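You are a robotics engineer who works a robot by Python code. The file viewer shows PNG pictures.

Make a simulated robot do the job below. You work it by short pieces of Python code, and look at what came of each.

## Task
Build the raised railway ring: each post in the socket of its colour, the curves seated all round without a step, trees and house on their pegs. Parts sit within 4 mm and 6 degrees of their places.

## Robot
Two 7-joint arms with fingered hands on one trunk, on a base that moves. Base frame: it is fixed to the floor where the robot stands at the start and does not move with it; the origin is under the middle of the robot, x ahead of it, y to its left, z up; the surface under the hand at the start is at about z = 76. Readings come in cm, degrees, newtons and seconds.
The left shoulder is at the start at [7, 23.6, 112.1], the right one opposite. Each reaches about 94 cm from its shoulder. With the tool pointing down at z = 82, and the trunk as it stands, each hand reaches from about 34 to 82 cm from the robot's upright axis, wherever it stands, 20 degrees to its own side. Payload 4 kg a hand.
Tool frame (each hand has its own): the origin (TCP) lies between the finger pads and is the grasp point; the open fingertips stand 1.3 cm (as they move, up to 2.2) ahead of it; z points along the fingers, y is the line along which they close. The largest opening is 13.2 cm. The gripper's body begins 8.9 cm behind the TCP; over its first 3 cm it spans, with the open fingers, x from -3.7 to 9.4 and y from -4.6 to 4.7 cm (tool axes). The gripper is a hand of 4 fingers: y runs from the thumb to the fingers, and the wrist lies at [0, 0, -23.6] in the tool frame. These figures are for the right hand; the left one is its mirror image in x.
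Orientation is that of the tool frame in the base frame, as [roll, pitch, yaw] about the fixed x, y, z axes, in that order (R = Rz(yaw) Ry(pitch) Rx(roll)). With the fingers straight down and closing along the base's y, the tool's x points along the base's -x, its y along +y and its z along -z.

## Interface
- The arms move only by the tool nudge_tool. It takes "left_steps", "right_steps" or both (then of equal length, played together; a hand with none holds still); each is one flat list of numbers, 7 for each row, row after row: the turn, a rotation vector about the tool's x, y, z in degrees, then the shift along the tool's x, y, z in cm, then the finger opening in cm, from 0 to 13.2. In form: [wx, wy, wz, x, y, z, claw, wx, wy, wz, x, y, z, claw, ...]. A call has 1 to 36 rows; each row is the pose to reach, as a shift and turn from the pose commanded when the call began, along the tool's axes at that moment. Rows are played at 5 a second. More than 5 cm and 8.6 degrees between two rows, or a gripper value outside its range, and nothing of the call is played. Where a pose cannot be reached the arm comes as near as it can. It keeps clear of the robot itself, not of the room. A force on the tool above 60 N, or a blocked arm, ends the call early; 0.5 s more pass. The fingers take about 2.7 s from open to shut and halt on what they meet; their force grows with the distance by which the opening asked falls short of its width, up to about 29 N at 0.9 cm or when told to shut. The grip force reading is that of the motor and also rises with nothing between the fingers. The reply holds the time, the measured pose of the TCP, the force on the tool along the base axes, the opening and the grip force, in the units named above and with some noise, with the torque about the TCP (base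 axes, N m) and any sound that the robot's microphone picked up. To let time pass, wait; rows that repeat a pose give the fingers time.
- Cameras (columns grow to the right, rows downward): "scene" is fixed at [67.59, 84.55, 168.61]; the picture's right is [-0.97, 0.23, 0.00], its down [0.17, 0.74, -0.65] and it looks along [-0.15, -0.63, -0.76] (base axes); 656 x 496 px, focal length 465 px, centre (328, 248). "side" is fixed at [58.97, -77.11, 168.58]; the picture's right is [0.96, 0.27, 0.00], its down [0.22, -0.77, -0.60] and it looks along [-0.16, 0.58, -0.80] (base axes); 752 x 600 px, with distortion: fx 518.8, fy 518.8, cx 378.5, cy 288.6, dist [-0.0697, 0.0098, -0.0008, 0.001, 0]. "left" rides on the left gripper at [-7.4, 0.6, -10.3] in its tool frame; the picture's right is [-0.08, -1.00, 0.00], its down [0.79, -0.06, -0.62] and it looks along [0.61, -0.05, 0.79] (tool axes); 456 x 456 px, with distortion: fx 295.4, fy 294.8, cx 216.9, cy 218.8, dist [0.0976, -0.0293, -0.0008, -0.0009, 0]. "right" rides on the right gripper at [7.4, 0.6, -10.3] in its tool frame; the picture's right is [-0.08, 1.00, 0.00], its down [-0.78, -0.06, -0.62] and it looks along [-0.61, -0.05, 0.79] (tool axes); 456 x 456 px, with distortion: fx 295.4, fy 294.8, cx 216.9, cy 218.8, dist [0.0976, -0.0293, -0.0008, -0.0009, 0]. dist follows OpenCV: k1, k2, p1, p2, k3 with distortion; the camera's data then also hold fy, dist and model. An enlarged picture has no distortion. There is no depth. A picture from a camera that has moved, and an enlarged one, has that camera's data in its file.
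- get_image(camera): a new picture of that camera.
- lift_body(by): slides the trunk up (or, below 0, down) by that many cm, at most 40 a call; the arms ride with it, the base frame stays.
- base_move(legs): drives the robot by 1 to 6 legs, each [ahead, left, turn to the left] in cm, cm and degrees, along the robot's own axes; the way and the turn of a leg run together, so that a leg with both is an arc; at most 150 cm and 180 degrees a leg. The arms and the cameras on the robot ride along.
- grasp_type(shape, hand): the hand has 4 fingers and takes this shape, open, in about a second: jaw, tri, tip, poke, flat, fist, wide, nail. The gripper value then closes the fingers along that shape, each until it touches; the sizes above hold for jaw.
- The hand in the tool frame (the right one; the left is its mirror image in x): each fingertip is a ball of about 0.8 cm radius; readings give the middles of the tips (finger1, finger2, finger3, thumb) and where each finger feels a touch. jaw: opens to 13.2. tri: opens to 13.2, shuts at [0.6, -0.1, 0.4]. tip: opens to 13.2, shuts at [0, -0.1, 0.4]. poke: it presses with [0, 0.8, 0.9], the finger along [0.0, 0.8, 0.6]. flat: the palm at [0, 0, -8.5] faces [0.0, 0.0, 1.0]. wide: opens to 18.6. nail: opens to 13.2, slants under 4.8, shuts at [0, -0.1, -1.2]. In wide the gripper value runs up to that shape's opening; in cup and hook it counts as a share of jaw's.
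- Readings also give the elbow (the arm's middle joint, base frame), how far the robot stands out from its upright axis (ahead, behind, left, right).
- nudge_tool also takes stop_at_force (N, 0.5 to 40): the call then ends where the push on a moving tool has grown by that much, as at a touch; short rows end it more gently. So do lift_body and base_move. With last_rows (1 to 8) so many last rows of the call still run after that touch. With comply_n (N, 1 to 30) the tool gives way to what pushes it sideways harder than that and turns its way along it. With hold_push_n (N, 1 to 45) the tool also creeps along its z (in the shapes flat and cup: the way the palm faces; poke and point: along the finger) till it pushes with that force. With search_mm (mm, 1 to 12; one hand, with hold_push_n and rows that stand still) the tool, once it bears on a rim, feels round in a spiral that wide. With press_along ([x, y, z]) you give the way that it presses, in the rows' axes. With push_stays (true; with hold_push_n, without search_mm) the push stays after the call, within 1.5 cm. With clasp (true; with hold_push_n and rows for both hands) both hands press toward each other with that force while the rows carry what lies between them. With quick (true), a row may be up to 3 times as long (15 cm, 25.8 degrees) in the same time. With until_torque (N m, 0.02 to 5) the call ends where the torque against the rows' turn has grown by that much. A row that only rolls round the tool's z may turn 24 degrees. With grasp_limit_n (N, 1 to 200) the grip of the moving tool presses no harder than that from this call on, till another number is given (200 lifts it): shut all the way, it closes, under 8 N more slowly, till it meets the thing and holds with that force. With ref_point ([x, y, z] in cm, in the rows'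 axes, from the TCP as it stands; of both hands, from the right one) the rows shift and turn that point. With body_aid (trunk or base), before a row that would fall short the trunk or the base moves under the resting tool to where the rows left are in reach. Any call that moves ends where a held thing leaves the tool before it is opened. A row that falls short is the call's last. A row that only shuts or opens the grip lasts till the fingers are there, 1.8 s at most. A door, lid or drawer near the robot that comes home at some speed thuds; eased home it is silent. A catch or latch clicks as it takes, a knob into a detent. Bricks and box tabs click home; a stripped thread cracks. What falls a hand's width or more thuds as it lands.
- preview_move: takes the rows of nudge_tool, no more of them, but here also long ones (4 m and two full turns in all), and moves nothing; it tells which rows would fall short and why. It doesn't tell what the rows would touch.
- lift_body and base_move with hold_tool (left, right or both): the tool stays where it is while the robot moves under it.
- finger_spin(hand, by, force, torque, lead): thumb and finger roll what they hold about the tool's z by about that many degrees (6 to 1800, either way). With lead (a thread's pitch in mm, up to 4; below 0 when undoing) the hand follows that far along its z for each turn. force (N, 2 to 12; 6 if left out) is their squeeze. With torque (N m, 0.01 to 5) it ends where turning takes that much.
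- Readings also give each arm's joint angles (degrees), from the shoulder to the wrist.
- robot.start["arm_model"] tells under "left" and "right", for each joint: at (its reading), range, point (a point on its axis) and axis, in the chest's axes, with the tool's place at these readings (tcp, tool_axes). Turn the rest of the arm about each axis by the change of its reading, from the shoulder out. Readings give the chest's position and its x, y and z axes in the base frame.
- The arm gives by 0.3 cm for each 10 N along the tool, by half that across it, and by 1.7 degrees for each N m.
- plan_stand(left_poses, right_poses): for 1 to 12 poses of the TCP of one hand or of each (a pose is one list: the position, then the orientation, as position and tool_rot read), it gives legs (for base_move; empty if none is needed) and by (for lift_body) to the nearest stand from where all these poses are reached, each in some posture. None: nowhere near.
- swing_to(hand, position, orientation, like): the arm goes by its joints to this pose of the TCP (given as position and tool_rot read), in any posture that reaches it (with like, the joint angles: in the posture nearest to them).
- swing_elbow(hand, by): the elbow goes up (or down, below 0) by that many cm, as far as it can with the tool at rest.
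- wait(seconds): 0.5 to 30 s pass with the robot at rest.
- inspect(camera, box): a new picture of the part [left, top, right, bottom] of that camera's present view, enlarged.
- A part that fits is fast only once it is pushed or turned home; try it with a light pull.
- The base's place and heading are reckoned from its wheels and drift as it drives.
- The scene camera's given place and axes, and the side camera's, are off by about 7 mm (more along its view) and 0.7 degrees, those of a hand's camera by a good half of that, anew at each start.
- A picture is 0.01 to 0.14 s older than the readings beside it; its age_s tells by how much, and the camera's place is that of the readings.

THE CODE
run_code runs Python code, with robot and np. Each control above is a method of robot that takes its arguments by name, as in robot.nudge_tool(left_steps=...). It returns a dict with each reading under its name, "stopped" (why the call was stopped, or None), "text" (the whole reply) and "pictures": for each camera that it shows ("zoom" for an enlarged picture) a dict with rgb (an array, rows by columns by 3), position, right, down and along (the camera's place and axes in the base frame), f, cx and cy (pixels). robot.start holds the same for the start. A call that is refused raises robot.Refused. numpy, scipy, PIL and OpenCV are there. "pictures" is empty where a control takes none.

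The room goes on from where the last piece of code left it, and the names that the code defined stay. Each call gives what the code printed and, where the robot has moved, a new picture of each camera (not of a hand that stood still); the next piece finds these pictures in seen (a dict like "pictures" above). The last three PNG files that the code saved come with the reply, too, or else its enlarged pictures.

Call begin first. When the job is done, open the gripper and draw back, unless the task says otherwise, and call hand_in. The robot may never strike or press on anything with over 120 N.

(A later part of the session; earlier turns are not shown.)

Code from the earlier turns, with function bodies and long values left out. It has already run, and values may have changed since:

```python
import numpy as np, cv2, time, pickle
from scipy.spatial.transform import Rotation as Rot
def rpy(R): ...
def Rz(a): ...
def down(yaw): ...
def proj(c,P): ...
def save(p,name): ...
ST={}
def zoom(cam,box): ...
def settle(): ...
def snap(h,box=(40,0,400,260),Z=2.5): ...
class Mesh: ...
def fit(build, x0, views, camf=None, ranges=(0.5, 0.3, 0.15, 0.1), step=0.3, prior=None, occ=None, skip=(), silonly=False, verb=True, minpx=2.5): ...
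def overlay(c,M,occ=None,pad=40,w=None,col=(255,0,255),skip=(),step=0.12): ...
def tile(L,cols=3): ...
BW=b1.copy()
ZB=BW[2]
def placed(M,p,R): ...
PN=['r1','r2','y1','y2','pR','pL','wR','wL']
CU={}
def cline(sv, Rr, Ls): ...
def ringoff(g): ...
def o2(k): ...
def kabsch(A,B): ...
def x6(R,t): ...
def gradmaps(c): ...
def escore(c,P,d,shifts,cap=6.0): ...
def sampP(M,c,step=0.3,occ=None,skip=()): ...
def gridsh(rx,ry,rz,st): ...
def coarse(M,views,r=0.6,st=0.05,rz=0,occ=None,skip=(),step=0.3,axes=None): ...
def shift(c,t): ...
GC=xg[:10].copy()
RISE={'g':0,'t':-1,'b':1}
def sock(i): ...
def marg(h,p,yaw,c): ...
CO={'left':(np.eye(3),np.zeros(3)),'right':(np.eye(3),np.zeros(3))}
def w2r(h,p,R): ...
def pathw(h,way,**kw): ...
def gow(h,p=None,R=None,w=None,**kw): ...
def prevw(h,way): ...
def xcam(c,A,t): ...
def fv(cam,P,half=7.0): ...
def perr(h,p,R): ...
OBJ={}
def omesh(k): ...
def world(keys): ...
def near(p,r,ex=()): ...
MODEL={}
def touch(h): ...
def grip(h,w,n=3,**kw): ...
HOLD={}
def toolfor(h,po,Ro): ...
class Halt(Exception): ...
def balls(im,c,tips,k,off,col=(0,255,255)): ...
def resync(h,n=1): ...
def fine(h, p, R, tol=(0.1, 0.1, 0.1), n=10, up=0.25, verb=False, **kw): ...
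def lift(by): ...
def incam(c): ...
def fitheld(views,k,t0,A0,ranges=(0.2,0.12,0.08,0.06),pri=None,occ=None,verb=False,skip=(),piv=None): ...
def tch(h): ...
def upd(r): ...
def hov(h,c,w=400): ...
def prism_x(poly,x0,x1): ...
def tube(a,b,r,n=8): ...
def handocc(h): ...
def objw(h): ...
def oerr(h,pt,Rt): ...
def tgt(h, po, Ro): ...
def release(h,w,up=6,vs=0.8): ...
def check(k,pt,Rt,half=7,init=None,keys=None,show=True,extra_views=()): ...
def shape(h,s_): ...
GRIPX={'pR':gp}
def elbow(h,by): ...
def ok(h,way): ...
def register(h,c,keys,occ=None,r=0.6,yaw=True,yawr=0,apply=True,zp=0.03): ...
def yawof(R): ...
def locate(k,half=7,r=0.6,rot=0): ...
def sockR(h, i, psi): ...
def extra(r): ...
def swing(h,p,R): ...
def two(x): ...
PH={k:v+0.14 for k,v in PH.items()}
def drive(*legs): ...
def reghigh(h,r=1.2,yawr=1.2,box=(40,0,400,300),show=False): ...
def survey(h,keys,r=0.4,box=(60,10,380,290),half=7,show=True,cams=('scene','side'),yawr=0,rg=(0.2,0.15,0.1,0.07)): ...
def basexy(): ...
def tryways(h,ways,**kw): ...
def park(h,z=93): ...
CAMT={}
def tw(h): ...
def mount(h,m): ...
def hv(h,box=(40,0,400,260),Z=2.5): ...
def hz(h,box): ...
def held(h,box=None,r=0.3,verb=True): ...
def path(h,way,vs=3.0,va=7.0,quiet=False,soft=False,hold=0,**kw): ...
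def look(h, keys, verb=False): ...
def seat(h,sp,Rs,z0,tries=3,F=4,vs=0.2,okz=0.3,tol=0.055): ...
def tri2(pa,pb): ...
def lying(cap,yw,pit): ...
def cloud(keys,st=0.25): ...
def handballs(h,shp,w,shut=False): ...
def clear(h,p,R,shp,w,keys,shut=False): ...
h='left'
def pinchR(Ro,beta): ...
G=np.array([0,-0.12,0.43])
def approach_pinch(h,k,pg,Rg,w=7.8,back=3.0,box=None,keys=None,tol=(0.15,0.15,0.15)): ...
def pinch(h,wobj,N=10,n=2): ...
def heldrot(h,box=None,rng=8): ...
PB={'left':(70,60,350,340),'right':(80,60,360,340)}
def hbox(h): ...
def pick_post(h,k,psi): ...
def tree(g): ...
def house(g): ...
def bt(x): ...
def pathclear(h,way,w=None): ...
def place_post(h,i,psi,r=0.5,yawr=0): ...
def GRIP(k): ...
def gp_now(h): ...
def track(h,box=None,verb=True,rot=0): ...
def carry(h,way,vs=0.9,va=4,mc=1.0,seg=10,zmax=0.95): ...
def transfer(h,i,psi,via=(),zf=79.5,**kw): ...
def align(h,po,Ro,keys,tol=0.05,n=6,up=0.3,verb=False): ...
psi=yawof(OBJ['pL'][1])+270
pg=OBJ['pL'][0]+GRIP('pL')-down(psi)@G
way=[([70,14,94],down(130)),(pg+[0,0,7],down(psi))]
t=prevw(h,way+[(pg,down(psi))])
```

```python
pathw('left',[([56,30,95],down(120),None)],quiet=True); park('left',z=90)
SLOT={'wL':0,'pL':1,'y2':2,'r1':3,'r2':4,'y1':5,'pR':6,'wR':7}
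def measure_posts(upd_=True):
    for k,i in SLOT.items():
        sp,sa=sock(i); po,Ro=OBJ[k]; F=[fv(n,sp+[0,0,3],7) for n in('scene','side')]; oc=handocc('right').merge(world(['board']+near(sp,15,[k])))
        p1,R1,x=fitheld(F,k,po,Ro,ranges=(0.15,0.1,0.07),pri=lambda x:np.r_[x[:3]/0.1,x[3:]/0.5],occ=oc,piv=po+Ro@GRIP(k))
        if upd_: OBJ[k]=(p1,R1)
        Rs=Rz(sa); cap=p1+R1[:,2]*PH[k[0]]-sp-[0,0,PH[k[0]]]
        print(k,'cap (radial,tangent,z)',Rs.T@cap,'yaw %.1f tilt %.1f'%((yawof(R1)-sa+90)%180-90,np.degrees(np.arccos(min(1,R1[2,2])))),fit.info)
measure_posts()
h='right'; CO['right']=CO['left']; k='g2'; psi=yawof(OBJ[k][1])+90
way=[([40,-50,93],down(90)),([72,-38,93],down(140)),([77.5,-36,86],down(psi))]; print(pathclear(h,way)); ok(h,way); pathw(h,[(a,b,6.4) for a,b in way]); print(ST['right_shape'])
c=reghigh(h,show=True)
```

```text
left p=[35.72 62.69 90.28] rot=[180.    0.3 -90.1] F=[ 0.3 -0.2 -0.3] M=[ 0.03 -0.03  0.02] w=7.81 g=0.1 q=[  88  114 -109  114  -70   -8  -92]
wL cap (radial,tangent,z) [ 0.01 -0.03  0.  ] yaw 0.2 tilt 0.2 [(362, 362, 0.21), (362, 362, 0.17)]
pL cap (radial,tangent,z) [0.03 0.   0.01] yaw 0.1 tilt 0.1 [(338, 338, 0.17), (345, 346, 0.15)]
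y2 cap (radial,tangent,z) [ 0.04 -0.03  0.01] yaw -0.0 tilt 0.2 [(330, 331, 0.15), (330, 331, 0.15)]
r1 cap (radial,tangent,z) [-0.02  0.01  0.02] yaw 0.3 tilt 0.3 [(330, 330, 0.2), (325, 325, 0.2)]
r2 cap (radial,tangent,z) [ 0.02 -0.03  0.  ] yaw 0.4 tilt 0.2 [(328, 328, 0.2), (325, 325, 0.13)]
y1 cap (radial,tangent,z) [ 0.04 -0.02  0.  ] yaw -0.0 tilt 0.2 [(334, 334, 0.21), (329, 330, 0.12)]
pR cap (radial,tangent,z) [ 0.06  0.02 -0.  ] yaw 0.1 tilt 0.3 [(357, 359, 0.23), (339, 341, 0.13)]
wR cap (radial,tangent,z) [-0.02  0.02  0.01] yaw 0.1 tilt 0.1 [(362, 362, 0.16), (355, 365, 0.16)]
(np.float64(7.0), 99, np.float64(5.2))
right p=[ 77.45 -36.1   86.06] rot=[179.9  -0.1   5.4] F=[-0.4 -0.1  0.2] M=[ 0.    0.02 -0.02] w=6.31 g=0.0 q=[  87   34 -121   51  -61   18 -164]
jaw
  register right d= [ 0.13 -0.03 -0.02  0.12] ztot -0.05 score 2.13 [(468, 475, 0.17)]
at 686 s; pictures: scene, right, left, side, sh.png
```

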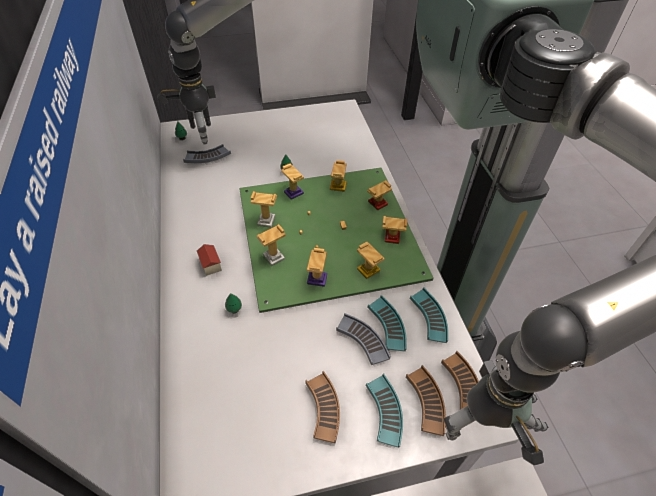

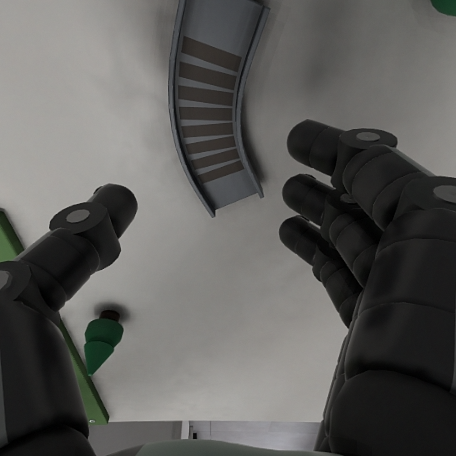

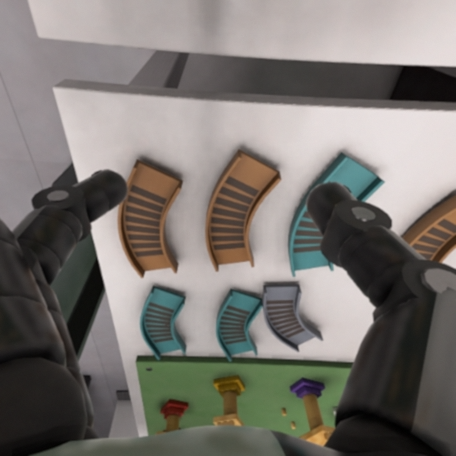

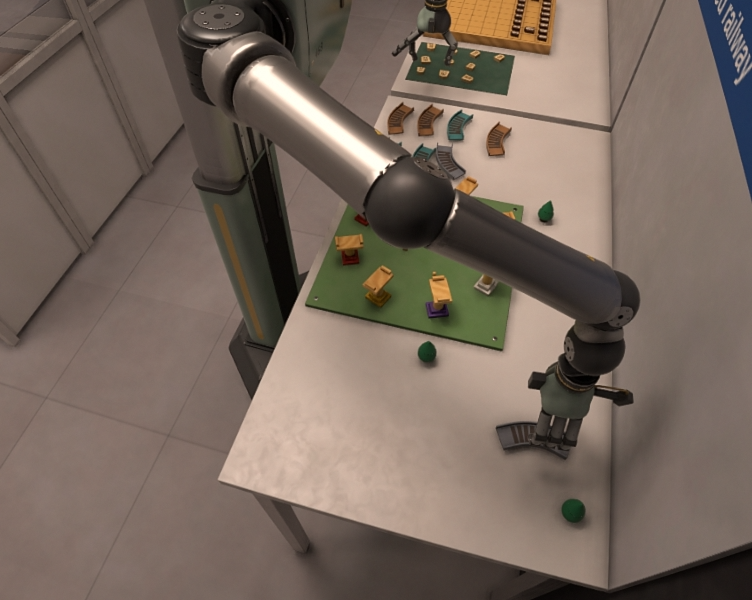

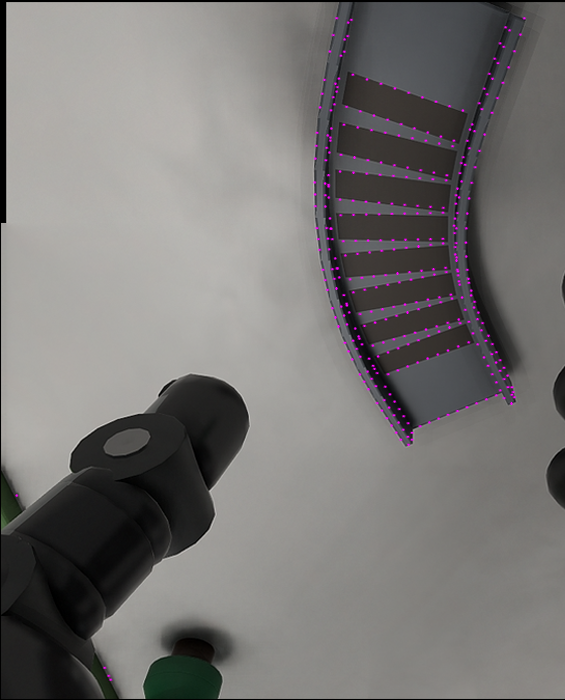

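```python
CN=list(CU.keys())
def GRIP(k):
    if k in GRIPX: return GRIPX[k]
    if k in PN: return np.array([0,0,PH[k[0]]-0.25])
    if k in CN: return np.array([0,0,0.58])
def hbox(h):
    if h in HOLD and HOLD[h][0] in CN: return (50,0,380,330)
    return PB[h]
def held(h,box=None,r=0.3,verb=True,multi=True):
    k,t,A=HOLD[h]; c=hz(h,box or hbox(h)); ct=incam(c); g=t+A@GRIP(k); B=[]
    for rv in ([[0,0,0],[1.5,0,0],[-1.5,0,0],[0,1.5,0],[0,-1.5,0],[0,0,1.2],[0,0,-1.2]] if multi else [[0,0,0]]):
        Q=Rot.from_rotvec(np.radians(rv)).as_matrix(); t0=g+Q@(t-g); A0=Q@A
        t0=t0+coarse(placed(MODEL[k],t0,A0),[ct],r=r,step=0.4)[0]
        t1,A1,x=fitheld([ct],k,t0,A0,ranges=(0.15,0.1,0.07),pri=lambda x:np.r_[x[:3]/0.2,x[3:]/1.5],piv=g)
        B.append((coarse(placed(MODEL[k],t1,A1),[ct],r=0)[1],t1,A1,fit.info))
    sc,t1,A1,inf=max(B,key=lambda b:b[0]); HOLD[h]=(k,t1,A1); held.sc=sc
    if verb: print('  held',k,'grip',t1+A1@GRIP(k),'tilt',np.degrees(np.arcsin(A1[:2,2])),'turn %.2f'%np.degrees(np.arctan(A1[1,0]/A1[0,0]) if abs(A1[0,0])>.7 else np.arctan(-A1[0,0]/A1[1,0])),'sc %.2f'%sc,inf)
    return c
def curve_grasp(k,outside=True):
    po,Ro=OBJ[k]; n=Ro[:,0]*(1 if outside else -1); zt=np.array([0,0,-1.]); zt-=n*(n@zt); zt/=np.linalg.norm(zt)
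    R=np.c_[np.cross(n,zt),n,zt]; return po+Ro@GRIP(k)-R@[0,-0.06 if outside else -0.22,0.45],R
def pick_curve(h,k,outside=True,N=10):
    pg,R=curve_grasp(k,outside); cl=clear(h,pg,R,'jaw',6.2,near(pg,20,[k])); print('  clearance',cl)
    if cl[0]<0.5: raise Halt('tight')
    ok(h,[(pg+[0,0,5],R),(pg,R)])
    c=approach_pinch(h,k,pg,R,w=6.2,tol=(0.2,0.12,0.1)); pinch(h,4.4,N=N,n=4)
    gow(h,tw(h)[0]+[0,0,0.9],None,vs=0.25,quiet=True); upd(robot.wait(seconds=0.5)); c=held(h); print('  touch',tch(h),ST[h+'_width'])
    save(hov(h,c,400),'sh.png')
pick_curve(h,'g2',outside=False)
```

```text
clearance (5.17, 0.22, 4.7)
  register right d= [-0.03 -0.03 -0.01 -0.1 ] ztot -0.05 score 1.95 [(458, 487, 0.15)]
  held g2 grip [-0.02 -0.2   0.45] tilt [-0.26 -1.73] turn 0.20 sc 2.11 [(460, 483, 0.14)]
  touch [[2.5, 2.29, 0.5], [0.14, 1.9, 0.5], [-2.48, 2.39, 0.5], [-0.1, -2.49, 0.26]] 4.28 [0.4, 1.0, -0.4]
  held g2 grip [-0.04 -0.31  0.42] tilt [-0.25 -0.99] turn -0.77 sc 2.05 [(431, 448, 0.14)]
  touch [[2.57, 2.26, 0.47], [0.1, 1.9, 0.53], [-2.47, 2.36, 0.51], [-0.11, -2.47, 0.26]] 4.24
at 695 s; pictures: scene, right, side, sh.png
```

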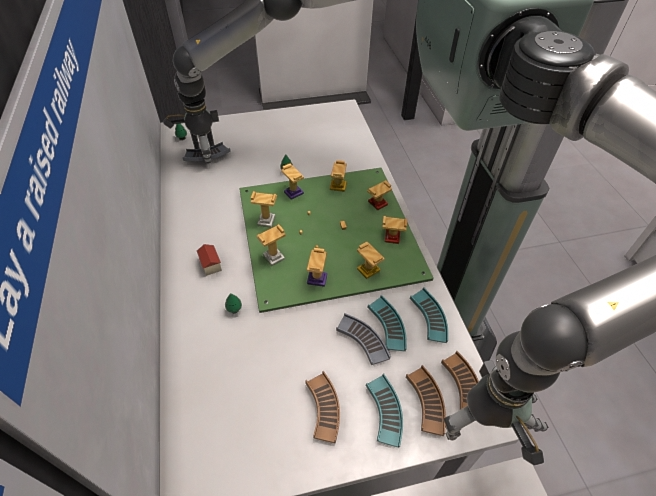

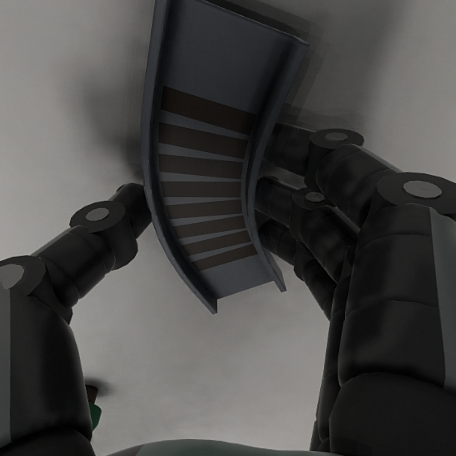

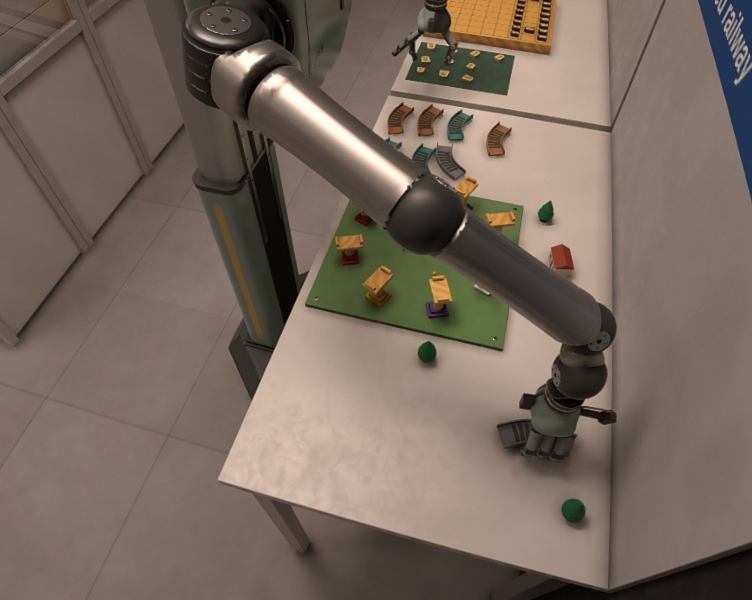

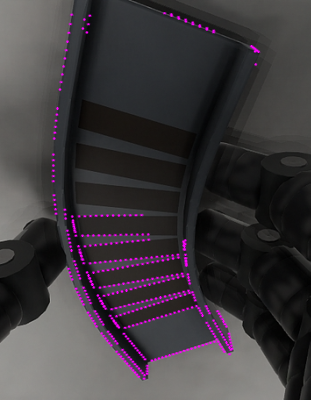

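```python
def gmask(h,c):
    ct=dict(c); ct.update({k:CAMT[h][k] for k in('position','right','down','along')})
    T=np.array(ST[h+'_fingertips']); m=np.zeros(c['rgb'].shape[:2],np.uint8); S=[]
    for i,t in enumerate(T):
        x,y=t[0],t[1]
        if i==3: pts=[t,[0,y-1.5,-1.3],[0,y-2.3,-4.0],[0,-3.5,-8.5]]; rs=[0.95,1.25,1.4,1.6]
        elif y>8.8: pts=[t,[x,(y+3.3)/2,-4.6],[x,3.3,-8.5]]; rs=[0.9,1.3,1.5]
        else: pts=[t,[x,y+1.6,-0.9],[x,y+2.7,-3.2],[x,3.6,-8.5]]; rs=[0.8,1.1,1.25,1.5]
        for j in range(len(pts)-1):
            for u in np.linspace(0,1,10): S.append(np.r_[np.array(pts[j])*(1-u)+np.array(pts[j+1])*u,rs[j]*(1-u)+rs[j+1]*u])
    for s_ in S:
        z=(s_[:3]-ct['position'])@ct['along']
        if z>1: q=proj(ct,s_[:3])[0]; cv2.circle(m,(int(q[0]),int(q[1])),int(s_[3]*c['f']/z*1.05),1,-1)
    m|=cv2.dilate((np.asarray(c['rgb']).max(2)==0).astype(np.uint8)*1,np.ones((9,9),np.uint8))*(cv2.erode((np.asarray(c['rgb']).max(2)==0).astype(np.uint8),np.ones((3,3),np.uint8)).any())
    c['mask']=m==0
def hv(h,box=(40,0,400,260),Z=2.5):
    m=snap(h,box,Z); gmask(h,m); gradmaps(m); return mount(h,m)
def hz(h,box):
    settle(); c=zoom(h,box); gmask(h,c); gradmaps(c); return mount(h,c)
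c=held(h); im=(255*(c['rgb']/255.)**0.6).astype(np.uint8); im[~c['mask'],0]=120; i0=im
RO=ringoff(GC); CAPZ=[ZB+PH[q] for q in 'wpyrrypw']
def slot(j):
    a=BW[3]+45*j; return np.r_[(BW[:3]+Rz(a)@[RO,0,0])[:2],(CAPZ[j-1]+CAPZ[j%8])/2],Rz(a)
print(RO,[ (j,round(CAPZ[j%8]-CAPZ[j-1],1)) for j in range(8)])
sp,Rs=slot(0); p,R=tw(h); pt,Rt=toolfor(h,sp+[0,0,2.8],Rs); print(pt,rpy(Rt))
way=[(p+[0,0,2],R),([74,-20,p[2]+2],down(140)),([73,-14,pt[2]],down(110)),(pt,Rt)]
ok(h,way+[toolfor(h,sp,Rs)]); carry(h,way)
vw=survey(h,['board']+near(sp,22,[k]),box=(40,0,400,330),half=9); print(oerr(h,sp,Rs))
save(i0,'sh2.png')
```

```text
held g2 grip [-0.05 -0.3   0.43] tilt [-0.2  -0.94] turn -0.85 sc 2.03 [(706, 727, 0.17)]
17.507067043411393 [(0, np.float64(0.0)), (1, np.float64(-1.0)), (2, np.float64(-1.0)), (3, np.float64(-1.0)), (4, np.float64(0.0)), (5, np.float64(1.0)), (6, np.float64(1.0)), (7, np.float64(1.0))]
[65.13  2.25 89.44] [-179.06    0.2   -90.19]
  path clearance (hand, load, wall) [1.7, 2.0, 4.7]
  t=698.7 g2 grip [-0.05 -0.31  0.43] tilt [-0.2  -0.57] g 9.4 w 4.24 sc 2.30 (730, 730, 0.14)
  t=701.6 g2 grip [-0.05 -0.31  0.43] tilt [-0.3  -0.41] g 9.8 w 4.24 sc 2.24 (729, 730, 0.15)
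  t=704.6 g2 grip [-0.05 -0.3   0.43] tilt [-0.17 -0.14] g 9.6 w 4.24 sc 2.19 (726, 731, 0.15)
  t=707.4 g2 grip [-0.05 -0.31  0.43] tilt [-0.15  0.  ] g 9.7 w 4.24 sc 2.18 (722, 731, 0.14)
  t=710.3 g2 grip [-0.05 -0.31  0.43] tilt [-0.22 -0.21] g 10.5 w 4.24 sc 2.19 (729, 730, 0.15)
  t=712.5 g2 grip [-0.05 -0.31  0.42] tilt [-0.22 -0.54] g 9.7 w 4.24 sc 2.17 (727, 730, 0.15)
right p=[64.87  2.15 89.5 ] rot=[-179.3    0.4  -90.2] F=[-0.6 -0.1 -0.4] M=[0.01 0.   0.02] w=4.24 g=9.7 q=[  90   12 -108   89  -71   -1  -13]
  register right d= [ 0.01  0.14  0.09 -0.05] ztot 0.03 score 2.01 [(272, 279, 0.2)]
  survey g2 change [ 0.   -0.04  0.02  0.3  -1.32 -0.02] [(706, 733, 0.14), (615, 616, 0.24), (405, 413, 0.22)] grip point [-0.02 -0.31  0.4 ]
(array([0.01, 0.11, 2.92]), array([ 0.46, -1.49,  0.06]))
at 713 s; pictures: scene, right, side, sh.png, sh2.png
```

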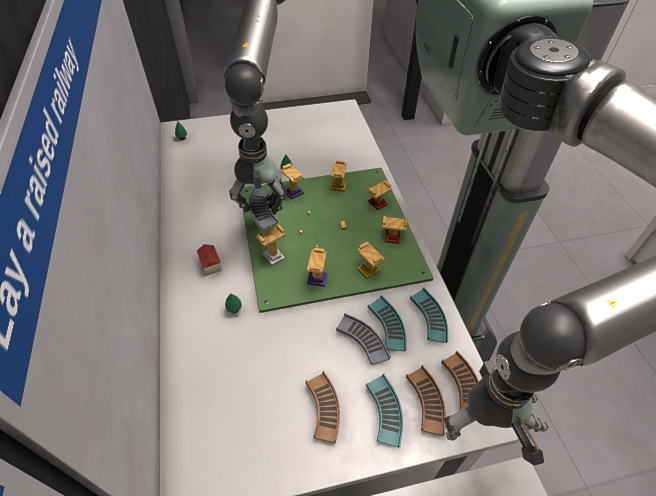

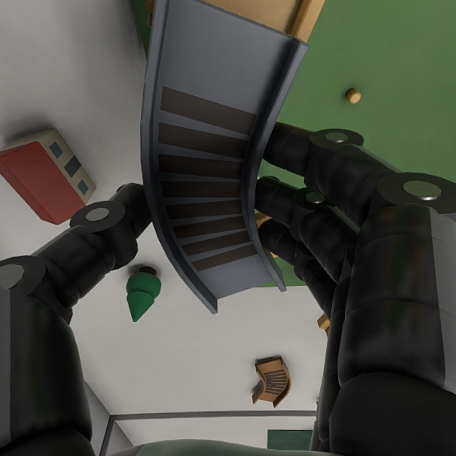

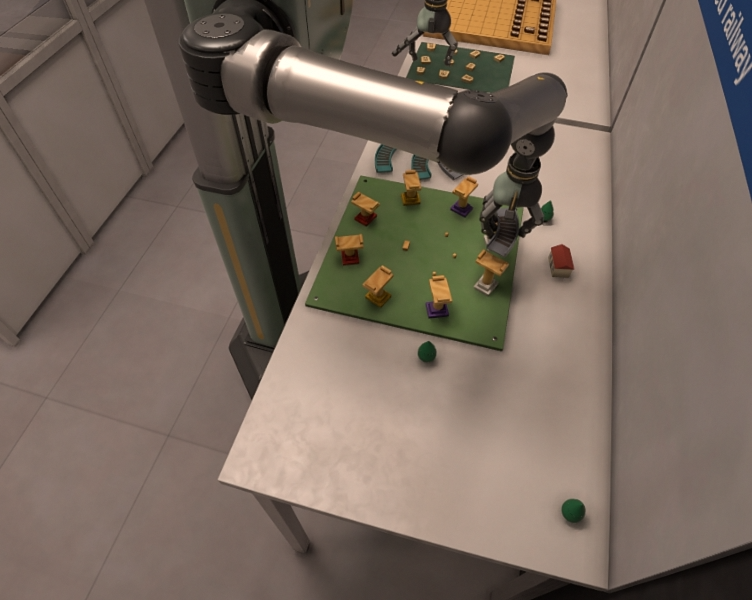

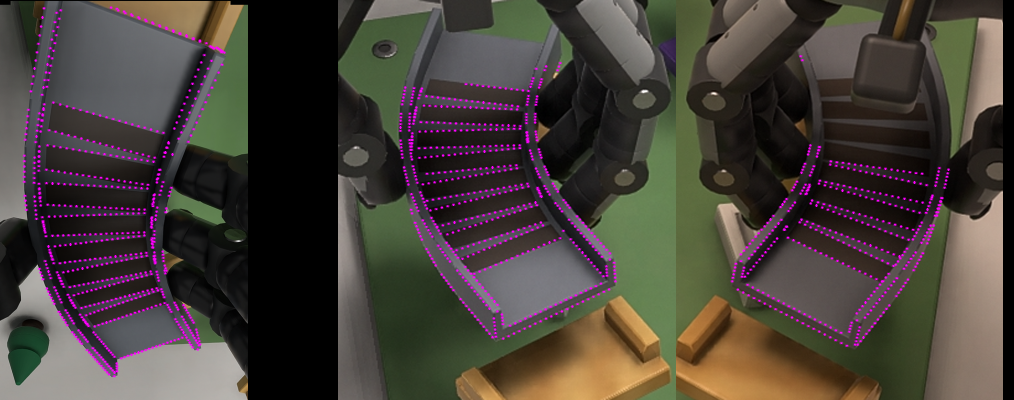

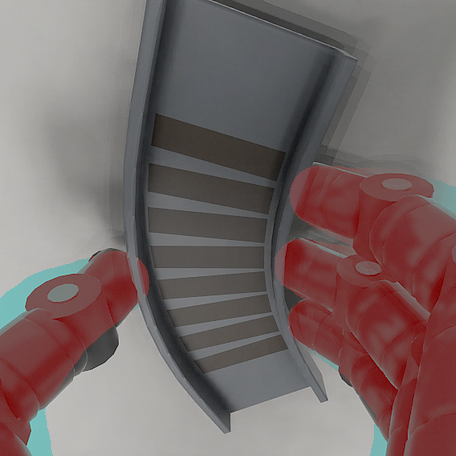

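```python
def survey2(h,keys,half=9,rg=(0.12,0.08,0.06),verb=False):
    # joint fit: tool shift and the held thing's pose in the hand, from the hand picture and both fixed cameras
    k,t,A=HOLD[h]; c=hz(h,(40,0,400,340)); po,Ro=objw(h); F=[fv(n,po+[0,0,1],half) for n in('scene','side')]
    st=world(keys); oc=handocc(h); p,R=tw(h); g=t+A@GRIP(k); M0=placed(MODEL[k],po,Ro)
    sh=coarse(M0,F,r=0.25,occ=Mesh().merge(oc).merge(st),step=0.4)[0]
    def ob(x):
        Q=Rot.from_rotvec(np.radians(x[6:9])).as_matrix(); return g+Q@(t-g)+x[3:6],Q@A
    def bld(x):
        t1,A1=ob(x); return placed(MODEL[k],p+x[:3]+R@t1,R@A1).merge(st)
    while True:
        vs_=[c]+F
        x=fit(bld,np.r_[sh,np.zeros(6)],vs_,camf=lambda x,i:shift(c,x[:3]) if i==0 else vs_[i],ranges=rg,step=0.25,occ=[None]+[oc]*len(F),prior=lambda x:np.r_[x[:3]/0.15,x[3:6]/0.03,x[6:]/0.3],verb=False)
        bad=[i for i,q in enumerate(fit.info[1:]) if q[2]>0.33 or q[0]<0.85*q[1]]
        if not bad: break
        j=max(bad,key=lambda i:fit.info[1+i][2]); print('  drop',F[j]['cam'],fit.info); F.pop(j)
    CO[h]=(CO[h][0],CO[h][1]+x[:3]); HOLD[h]=(k,)+ob(x)
    if verb: print('  survey2',x,fit.info)
    survey2.ims=lambda w=330:[overlay(v,placed(MODEL[k],*objw(h)),occ=o,w=w,pad=40,step=0.3) for v,o in zip([shift(c,x[:3])]+F,[st]+[Mesh().merge(oc).merge(st)]*len(F))]
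    return x
def ends(h,sp,Rs):
    po,Ro=objw(h); o=[]; se=cline(0,GC[0],GC[1])[2]+GC[1]; rise=RISE[HOLD[h][0][0]]
    for sg in(-1,1):
        q,u,_=cline(sg*se,GC[0],GC[1]); q=q+[0,0,sg*rise/2]; d=Rs.T@(po+Ro@q-sp)-q; o.append([d@u,d@[-u[1],u[0],0],d[2]])
    return np.array(o)
def align2(h,po,Ro,keys,tol=0.06,n=6,up=0.3,atol=0.6,zt=0.2):
    for i in range(n):
        p,R=toolfor(h,po,Ro); Rn=tw(h)[1]; dr=Rot.from_matrix(R@Rn.T).as_rotvec()
        if np.degrees(np.linalg.norm(dr))<0.33: R=Rn; p=po-R@HOLD[h][1]
        if i: p0=tw(h)[0]; p=np.r_[p0[:2]+0.7*(p-p0)[:2],p[2]]
        gow(h,p+[0,0,up],R,quiet=True,stop_at_force=3); gow(h,p,R,quiet=True,stop_at_force=3)
        survey2(h,keys); e,a=oerr(h,po,Ro)
        print('  align',i,e,a,fit.info)
        if np.abs(e[:2]).max()<tol and np.abs(a[:2]).max()<atol and abs(a[2])<(0.4 if HOLD[h][0] in CN else 1.5) and abs(e[2])<zt: break
keys=['board']+near(sp,22,[k])
align2(h,sp+[0,0,1.15],Rs,keys)
p,R=tw(h); e,a=oerr(h,sp,Rs); gow(h,p-[0,0,e[2]+0.3],None,vs=0.15,stop_at_force=3,soft=True)
survey2(h,keys,verb=True); print(oerr(h,sp,Rs),ends(h,sp,Rs)); save(tile(survey2.ims(400)),'sh.png')
```

```text
align 0 [-0.07  0.12  0.02] [-0.26 -0.32  0.28] [(843, 863, 0.28), (1137, 1139, 0.19), (1078, 1144, 0.21)]
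  align 1 [ 0.04  0.07 -0.04] [ 0.11 -0.24 -0.16] [(847, 862, 0.25), (1149, 1150, 0.19), (1022, 1095, 0.21)]
  align 2 [-0.04 -0.05 -0.07] [ 0.03 -0.22 -0.22] [(858, 869, 0.24), (1142, 1143, 0.2), (1056, 1123, 0.2)]
  ! ['stopped in row 10 (right hand): touch']
right p=[65.06  1.93 86.73] rot=[179.3   0.3 -90.6] F=[-0.5 -0.1 -0.5] M=[-0.01 -0.02  0.02] w=4.26 g=10.2 q=[  87   11 -110   85  -69   -1  -15]
  survey2 [ 0.02 -0.07 -0.02  0.01 -0.02  0.   -0.66  0.14  0.13] [(937, 942, 0.15), (1147, 1151, 0.24), (1089, 1106, 0.2)]
(array([-0.01, -0.13,  0.03]), array([-0.1 ,  0.44, -0.34])) [[-0.   -0.13  0.06]
 [-0.02 -0.12  0.03]]
at 721 s; pictures: scene, right, side, sh.png
```

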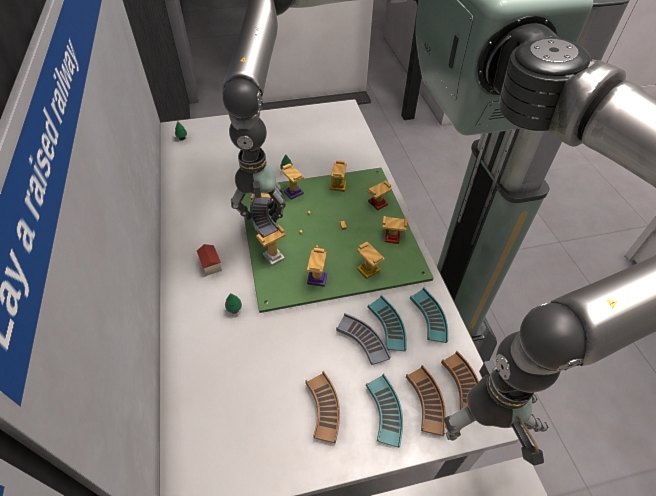

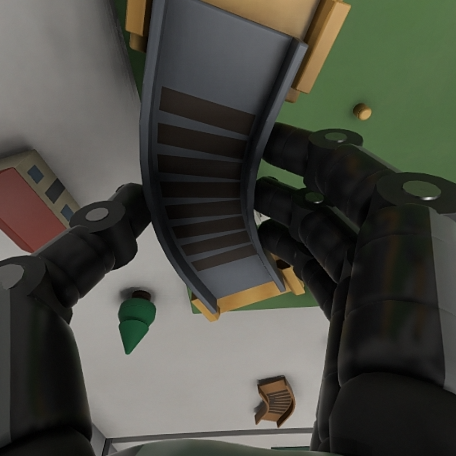

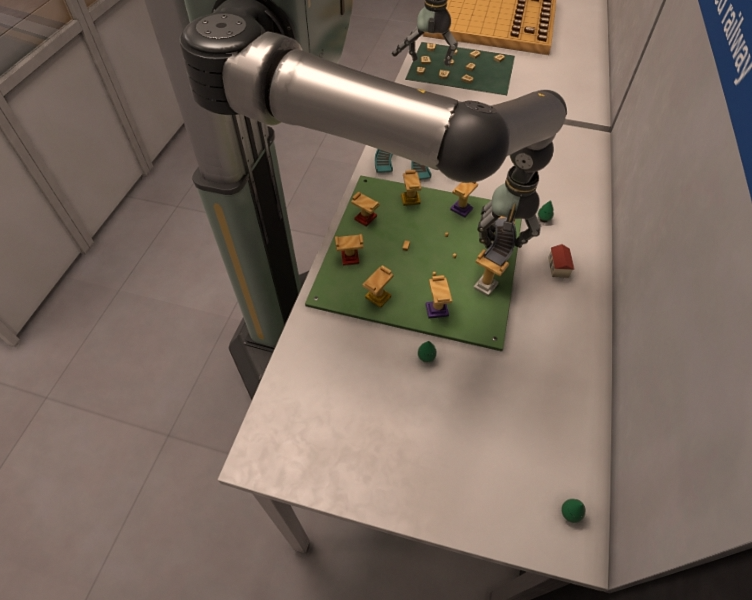

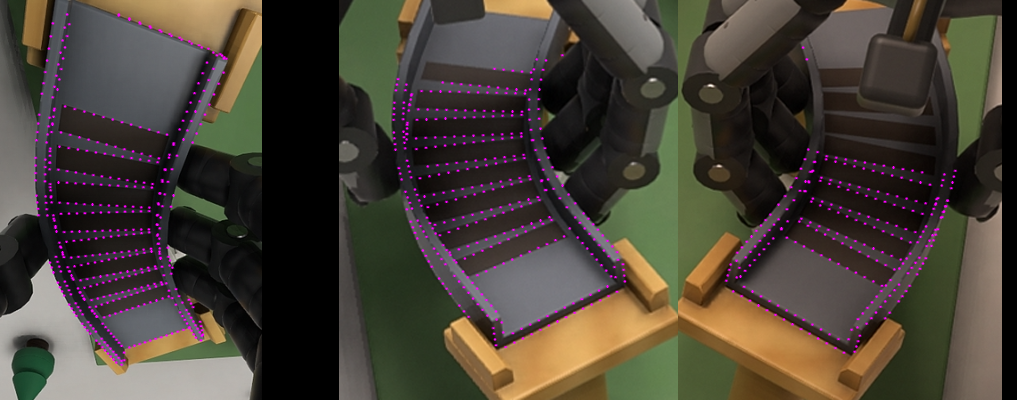

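```python
def centre(h,sp,Rs,keys,tol=0.055,n=4,bias=0):
    for i in range(n):
        E=ends(h,sp,Rs); d=E[:,1].mean()-bias
        if abs(d)<tol: break
        p,R=tw(h); q=p-Rs[:,1]*d*0.85
        gow(h,p+[0,0,0.25],None,vs=0.15,quiet=True); gow(h,q+[0,0,0.4],None,vs=0.15,quiet=True,stop_at_force=3,soft=True)
        gow(h,q-[0,0,0.3],None,vs=0.15,stop_at_force=2.5,soft=True,quiet=True); survey2(h,keys); print('  centre',ends(h,sp,Rs).ravel())
def checkc(k,j,show=True):
    sp,Rs=slot(j); po,Ro=OBJ[k]; F=[fv(n,sp+[0,0,0.5],9) for n in('scene','side')]; st=world(['board']+near(sp,16,[k])); oc=handocc('right').merge(st)
    p1,R1,x=fitheld(F,k,po,Ro,ranges=(0.15,0.1,0.07),pri=lambda x:np.r_[x[:3]/0.15,x[3:]/1.0],occ=oc,piv=po); OBJ[k]=(p1,R1)
    se=cline(0,GC[0],GC[1])[2]+GC[1]; o=[]
    for sg in(-1,1):
        q,u,_=cline(sg*se,GC[0],GC[1]); q=q+[0,0,sg*RISE[k[0]]/2]; d=Rs.T@(p1+R1@q-sp)-q; o.append([d@u,d@[-u[1],u[0],0],d[2]])
    print('  placed',k,'slot',j,'ends (radial,along,z)',np.round(o,2).tolist(),'rot',np.degrees(Rot.from_matrix(Rs.T@R1).as_rotvec()),fit.info)
    if show: save(tile([overlay(v,omesh(k),occ=st,w=380,pad=40,step=0.4) for v in F]),'sh.png')
    return np.array(o)
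centre(h,sp,Rs,keys)
release(h,6.2,up=8); CSLOT={'g2':0}
pathw(h,[([60,-22,95],None,None)],quiet=True); park(h,z=91)
checkc('g2',0)
```

```text
! ['stopped in row 5 (right hand): touch']
  centre [-0.02 -0.01  0.08  0.05 -0.03  0.05]
right p=[ 35.42 -53.38  91.24] rot=[-180.    -0.2  -90. ] F=[ 0.  -0.2  0.2] M=[-0.01 -0.02 -0.01] w=6.19 g=0.1 q=[  96  116 -113  114  -75  -10  -93]
  placed g2 slot 0 ends (radial,along,z) [[0.01, -0.01, 0.05], [0.05, -0.03, 0.02]] rot [-0.15 -0.28 -0.22] [(778, 778, 0.21), (767, 778, 0.2)]
at 735 s; pictures: scene, right, side, sh.png
```

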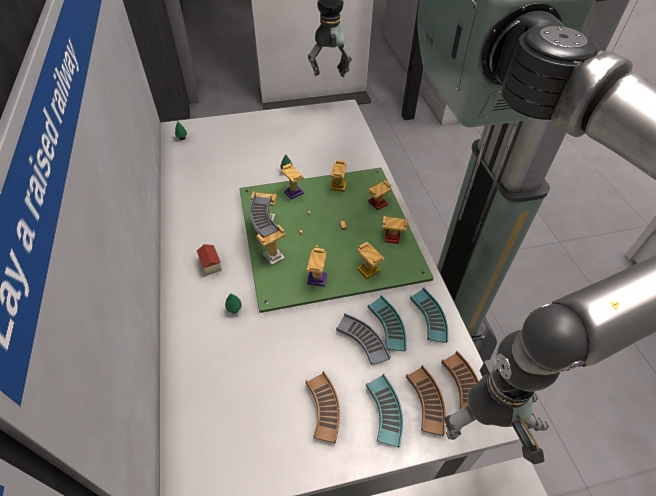

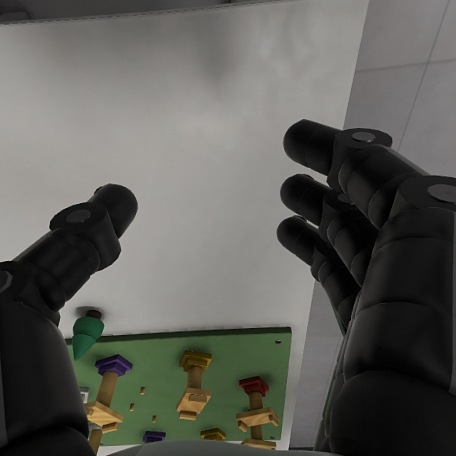

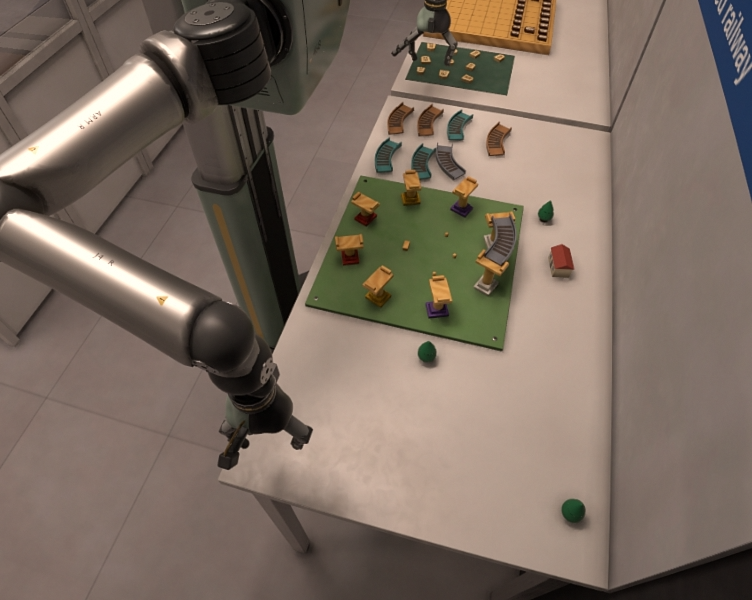

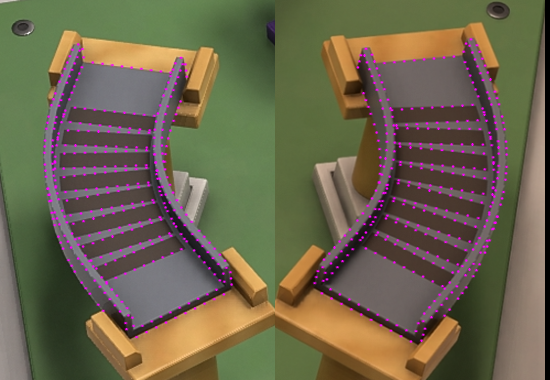

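```python
lift(6); b=basexy(); drive([7-b[0],-9-b[1],0]); h='left'; CO['left']=CO['right']; shape(h,'jaw')
def goto_pick(h,k,outside=True,z=92):
    pg,R=curve_grasp(k,outside); p,R0=tw(h); way=[(np.r_[p[:2],max(z,p[2])],R0),(np.r_[pg[:2],z],R),(pg+[0,0,9],R)]
    cl=pathclear(h,way,6.2); print('  path clearance',[float(v) for v in cl])
    if min(cl)<1.5: raise Halt('tight')
    ok(h,way+[(pg,R)]); pathw(h,[(a,b,6.2) for a,b in way],quiet=True)
k='b3'; goto_pick(h,k); c=reghigh(h); pick_curve(h,k)
```

```text
base [6.96, -8.78, 0.1] []
  path clearance [7.5, 99.0, 26.1]
  register left d= [-0.17 -0.15  0.25  0.19] ztot 0.05 score 2.24 [(836, 860, 0.21)]
  clearance (1.77, 0.13, 26.1)
  register left d= [ 0.03  0.08 -0.03 -0.02] ztot 0.02 score 2.08 [(468, 496, 0.12)]
  held b3 grip [ 0.03 -0.21  0.61] tilt [5.81 1.31] turn 0.11 sc 2.18 [(767, 776, 0.15)]
  ! ['stopped in row 1 (left hand): touch']
left p=[58.41 48.78 77.61] rot=[-177.8    0.   -92.8] F=[ 0.4 -0.1  0.1] M=[ 0.   -0.04  0.01] w=6.26 g=0.1 q=[  64   48 -118   41  -41   20  -86]
Traceback (most recent call last):
  File "code81", line 8, in <module>
    k='b3'; goto_pick(h,k); c=reghigh(h); pick_curve(h,k)
                                          ~~~~~~~~~~^^^^^
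  File "code77", line 27, in pick_curve
    c=approach_pinch(h,k,pg,R,w=6.2,tol=(0.2,0.12,0.1)); pinch(h,4.4,N=N,n=4)
  File "code67", line 12, in approach_pinch
    q=p+Rn@e; gow(h,q+[0,0,0.3],None,quiet=True,stop_at_force=5); gow(h,q,None,quiet=True,stop_at_force=5)
                                                                  ~~~^^^^^^^^^^^^^^^^^^^^^^^^^^^^^^^^^^^^^
Halt: ['stopped in row 1 (left hand): touch']
at 751 s; pictures: scene, right, left, side, 1331_zoom.png, 1332_zoom.png, 1335_zoom.png
```

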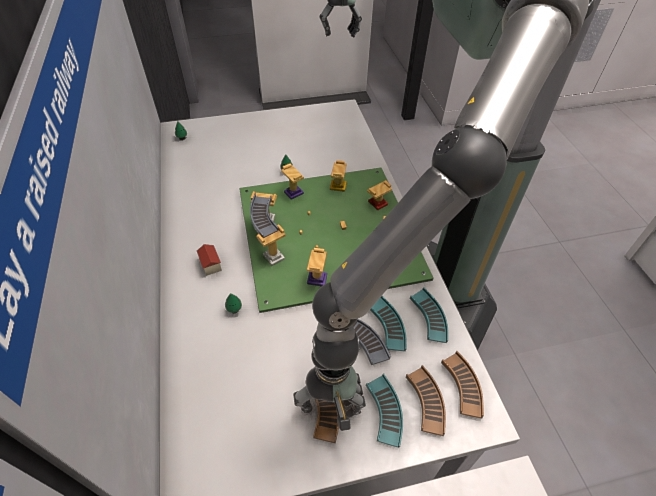

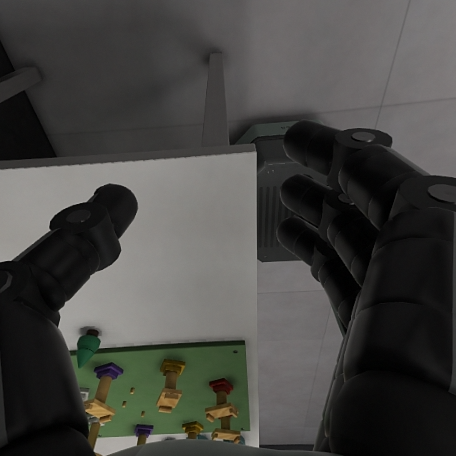

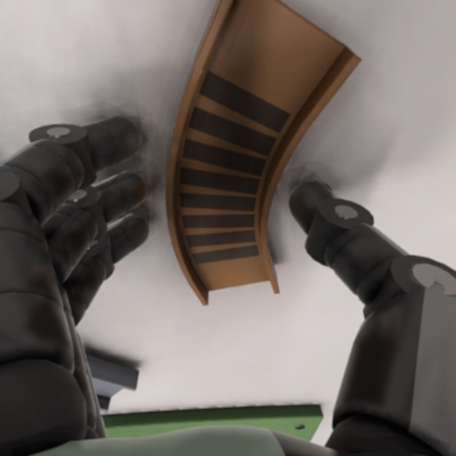

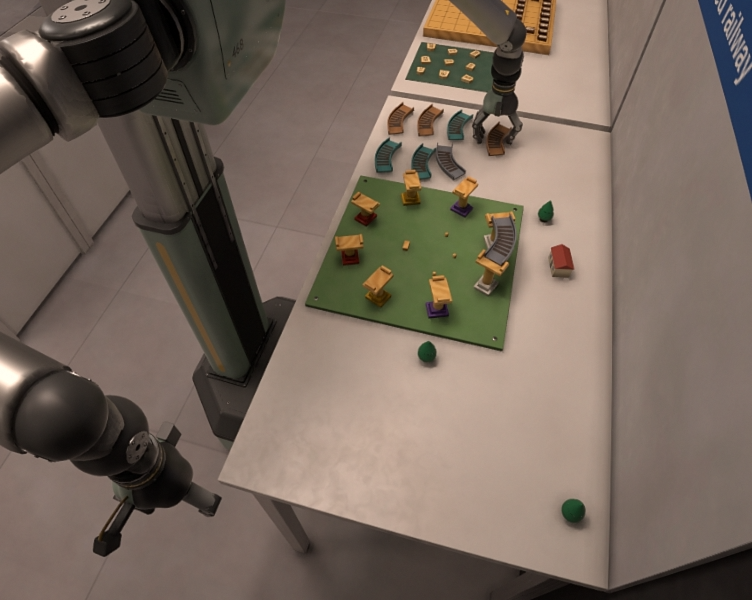

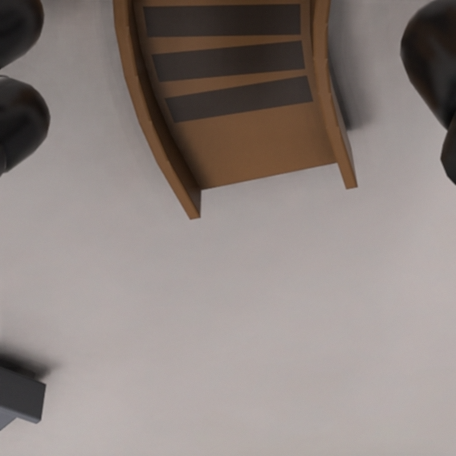

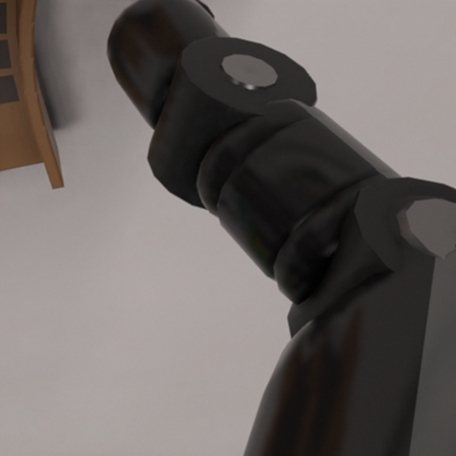

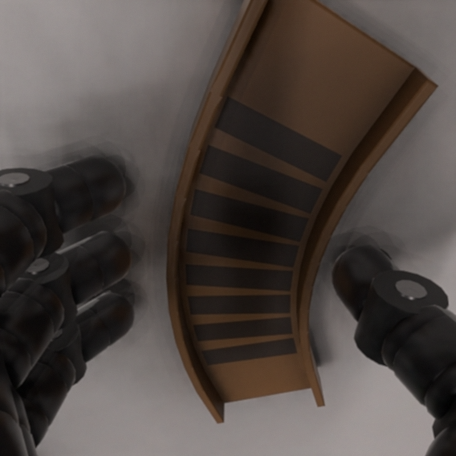

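```python
def GRIP(k):
    if k in GRIPX: return GRIPX[k]
    if k in PN: return np.array([0,0,PH[k[0]]-0.25])
    if k in CN: return np.array([0,0,0.6])
def curve_grasp(k,outside=True):
    po,Ro=OBJ[k]; n=Ro[:,0]*(1 if outside else -1); n=n*[1,1,0]; n/=np.linalg.norm(n); zt=np.array([0,0,-1.])
    R=np.c_[np.cross(n,zt),n,zt]; return po+Ro@GRIP(k)-R@[0,-0.06 if outside else -0.22,0.46],R
def approach_pinch(h,k,pg,Rg,w=7.8,back=3.0,box=None,keys=None,tol=(0.15,0.15,0.15),gz=0.7):
    pathw(h,[(pg-Rg[:,2]*(back+1.5),Rg,w)],quiet=True,vs=2); pathw(h,[(pg-Rg[:,2]*back,Rg,w)],quiet=True)
    keys=keys or ['board']+near(pg,16); c=hv(h,(40,0,400,330)); c=register(h,c,keys)
    if register.sc<1.55: save(overlay(c,world(keys),w=700),'sh.png'); raise Halt('poor registration')
    gow(h,pg-Rg[:,2]*1.2,Rg,vs=0.6,stop_at_force=5,quiet=True); gow(h,pg,Rg,vs=0.3,stop_at_force=3,quiet=True,soft=True); Gt=Rg.T@(OBJ[k][0]+OBJ[k][1]@GRIP(k)-pg)
    for i in range(3):
        p,Rn=tw(h); HOLD[h]=(k,Rn.T@(OBJ[k][0]-p),Rn.T@OBJ[k][1]); g0=HOLD[h][1]+HOLD[h][2]@GRIP(k)
        c=held(h,box,multi=False); g=HOLD[h][1]+HOLD[h][2]@GRIP(k); e=g-Gt
        if np.abs(g-g0).max()>0.4: save(hov(h,c),'sh.png'); raise Halt('grip point off')
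        if (np.abs(e)<tol).all() or i==2: break
        q=p+Rn@(e*[0.8,0.8,gz]); gow(h,q+[0,0,0.3],None,quiet=True,stop_at_force=5); gow(h,q,None,vs=0.15,quiet=True,stop_at_force=3,soft=True)
    if (np.abs(e)>np.array(tol)*1.8).any(): raise Halt('not centred')
    return c
def pick_curve(h,k,outside=True,N=10):
    pg,R=curve_grasp(k,outside); cl=clear(h,pg,R,'jaw',6.2,near(pg,20,[k])); print('  clearance',cl)
    if cl[0]<0.5: raise Halt('tight')
    ok(h,[(pg+[0,0,5],R),(pg,R)])
    c=approach_pinch(h,k,pg,R,w=6.2,tol=(0.2,0.15,0.12)); pinch(h,4.4,N=N,n=4)
    gow(h,tw(h)[0]+[0,0,0.9],None,vs=0.25,quiet=True); upd(robot.wait(seconds=0.5)); c=held(h); print('  touch',tch(h),ST[h+'_width'])
    save(hov(h,c,300),'sh.png')
HOLD.pop(h,None); gow(h,tw(h)[0]+[0,0,2],None,quiet=True)
pick_curve(h,k)
```

```text
clearance (1.92, 0.27, 25.9)
  register left d= [-0.1   0.03  0.1  -0.2 ] ztot 0.12 score 2.07 [(467, 495, 0.13)]
  ! ['stopped in row 5 (left hand): touch']
  held b3 grip [-0.04 -0.16  0.45] tilt [5.94 3.63] turn 0.11 sc 2.19 [(766, 776, 0.16)]
  touch [[-2.24, 1.94, 0.51], [0.0, 2.16, 0.46], [2.29, 2.04, 0.53], [0.09, -2.15, 0.47]] 3.89 [-0.3, 0.1, 0.0]
  held b3 grip [-0.06  0.07  0.46] tilt [6.34 4.27] turn 1.15 sc 2.18 [(725, 733, 0.16)]
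  touch [[-2.13, 1.94, 0.4], [-0.01, 2.3, 0.45], [2.32, 2.0, 0.51], [0.02, -2.13, 0.39]] 3.85
at 763 s; pictures: scene, left, side, sh.png
```

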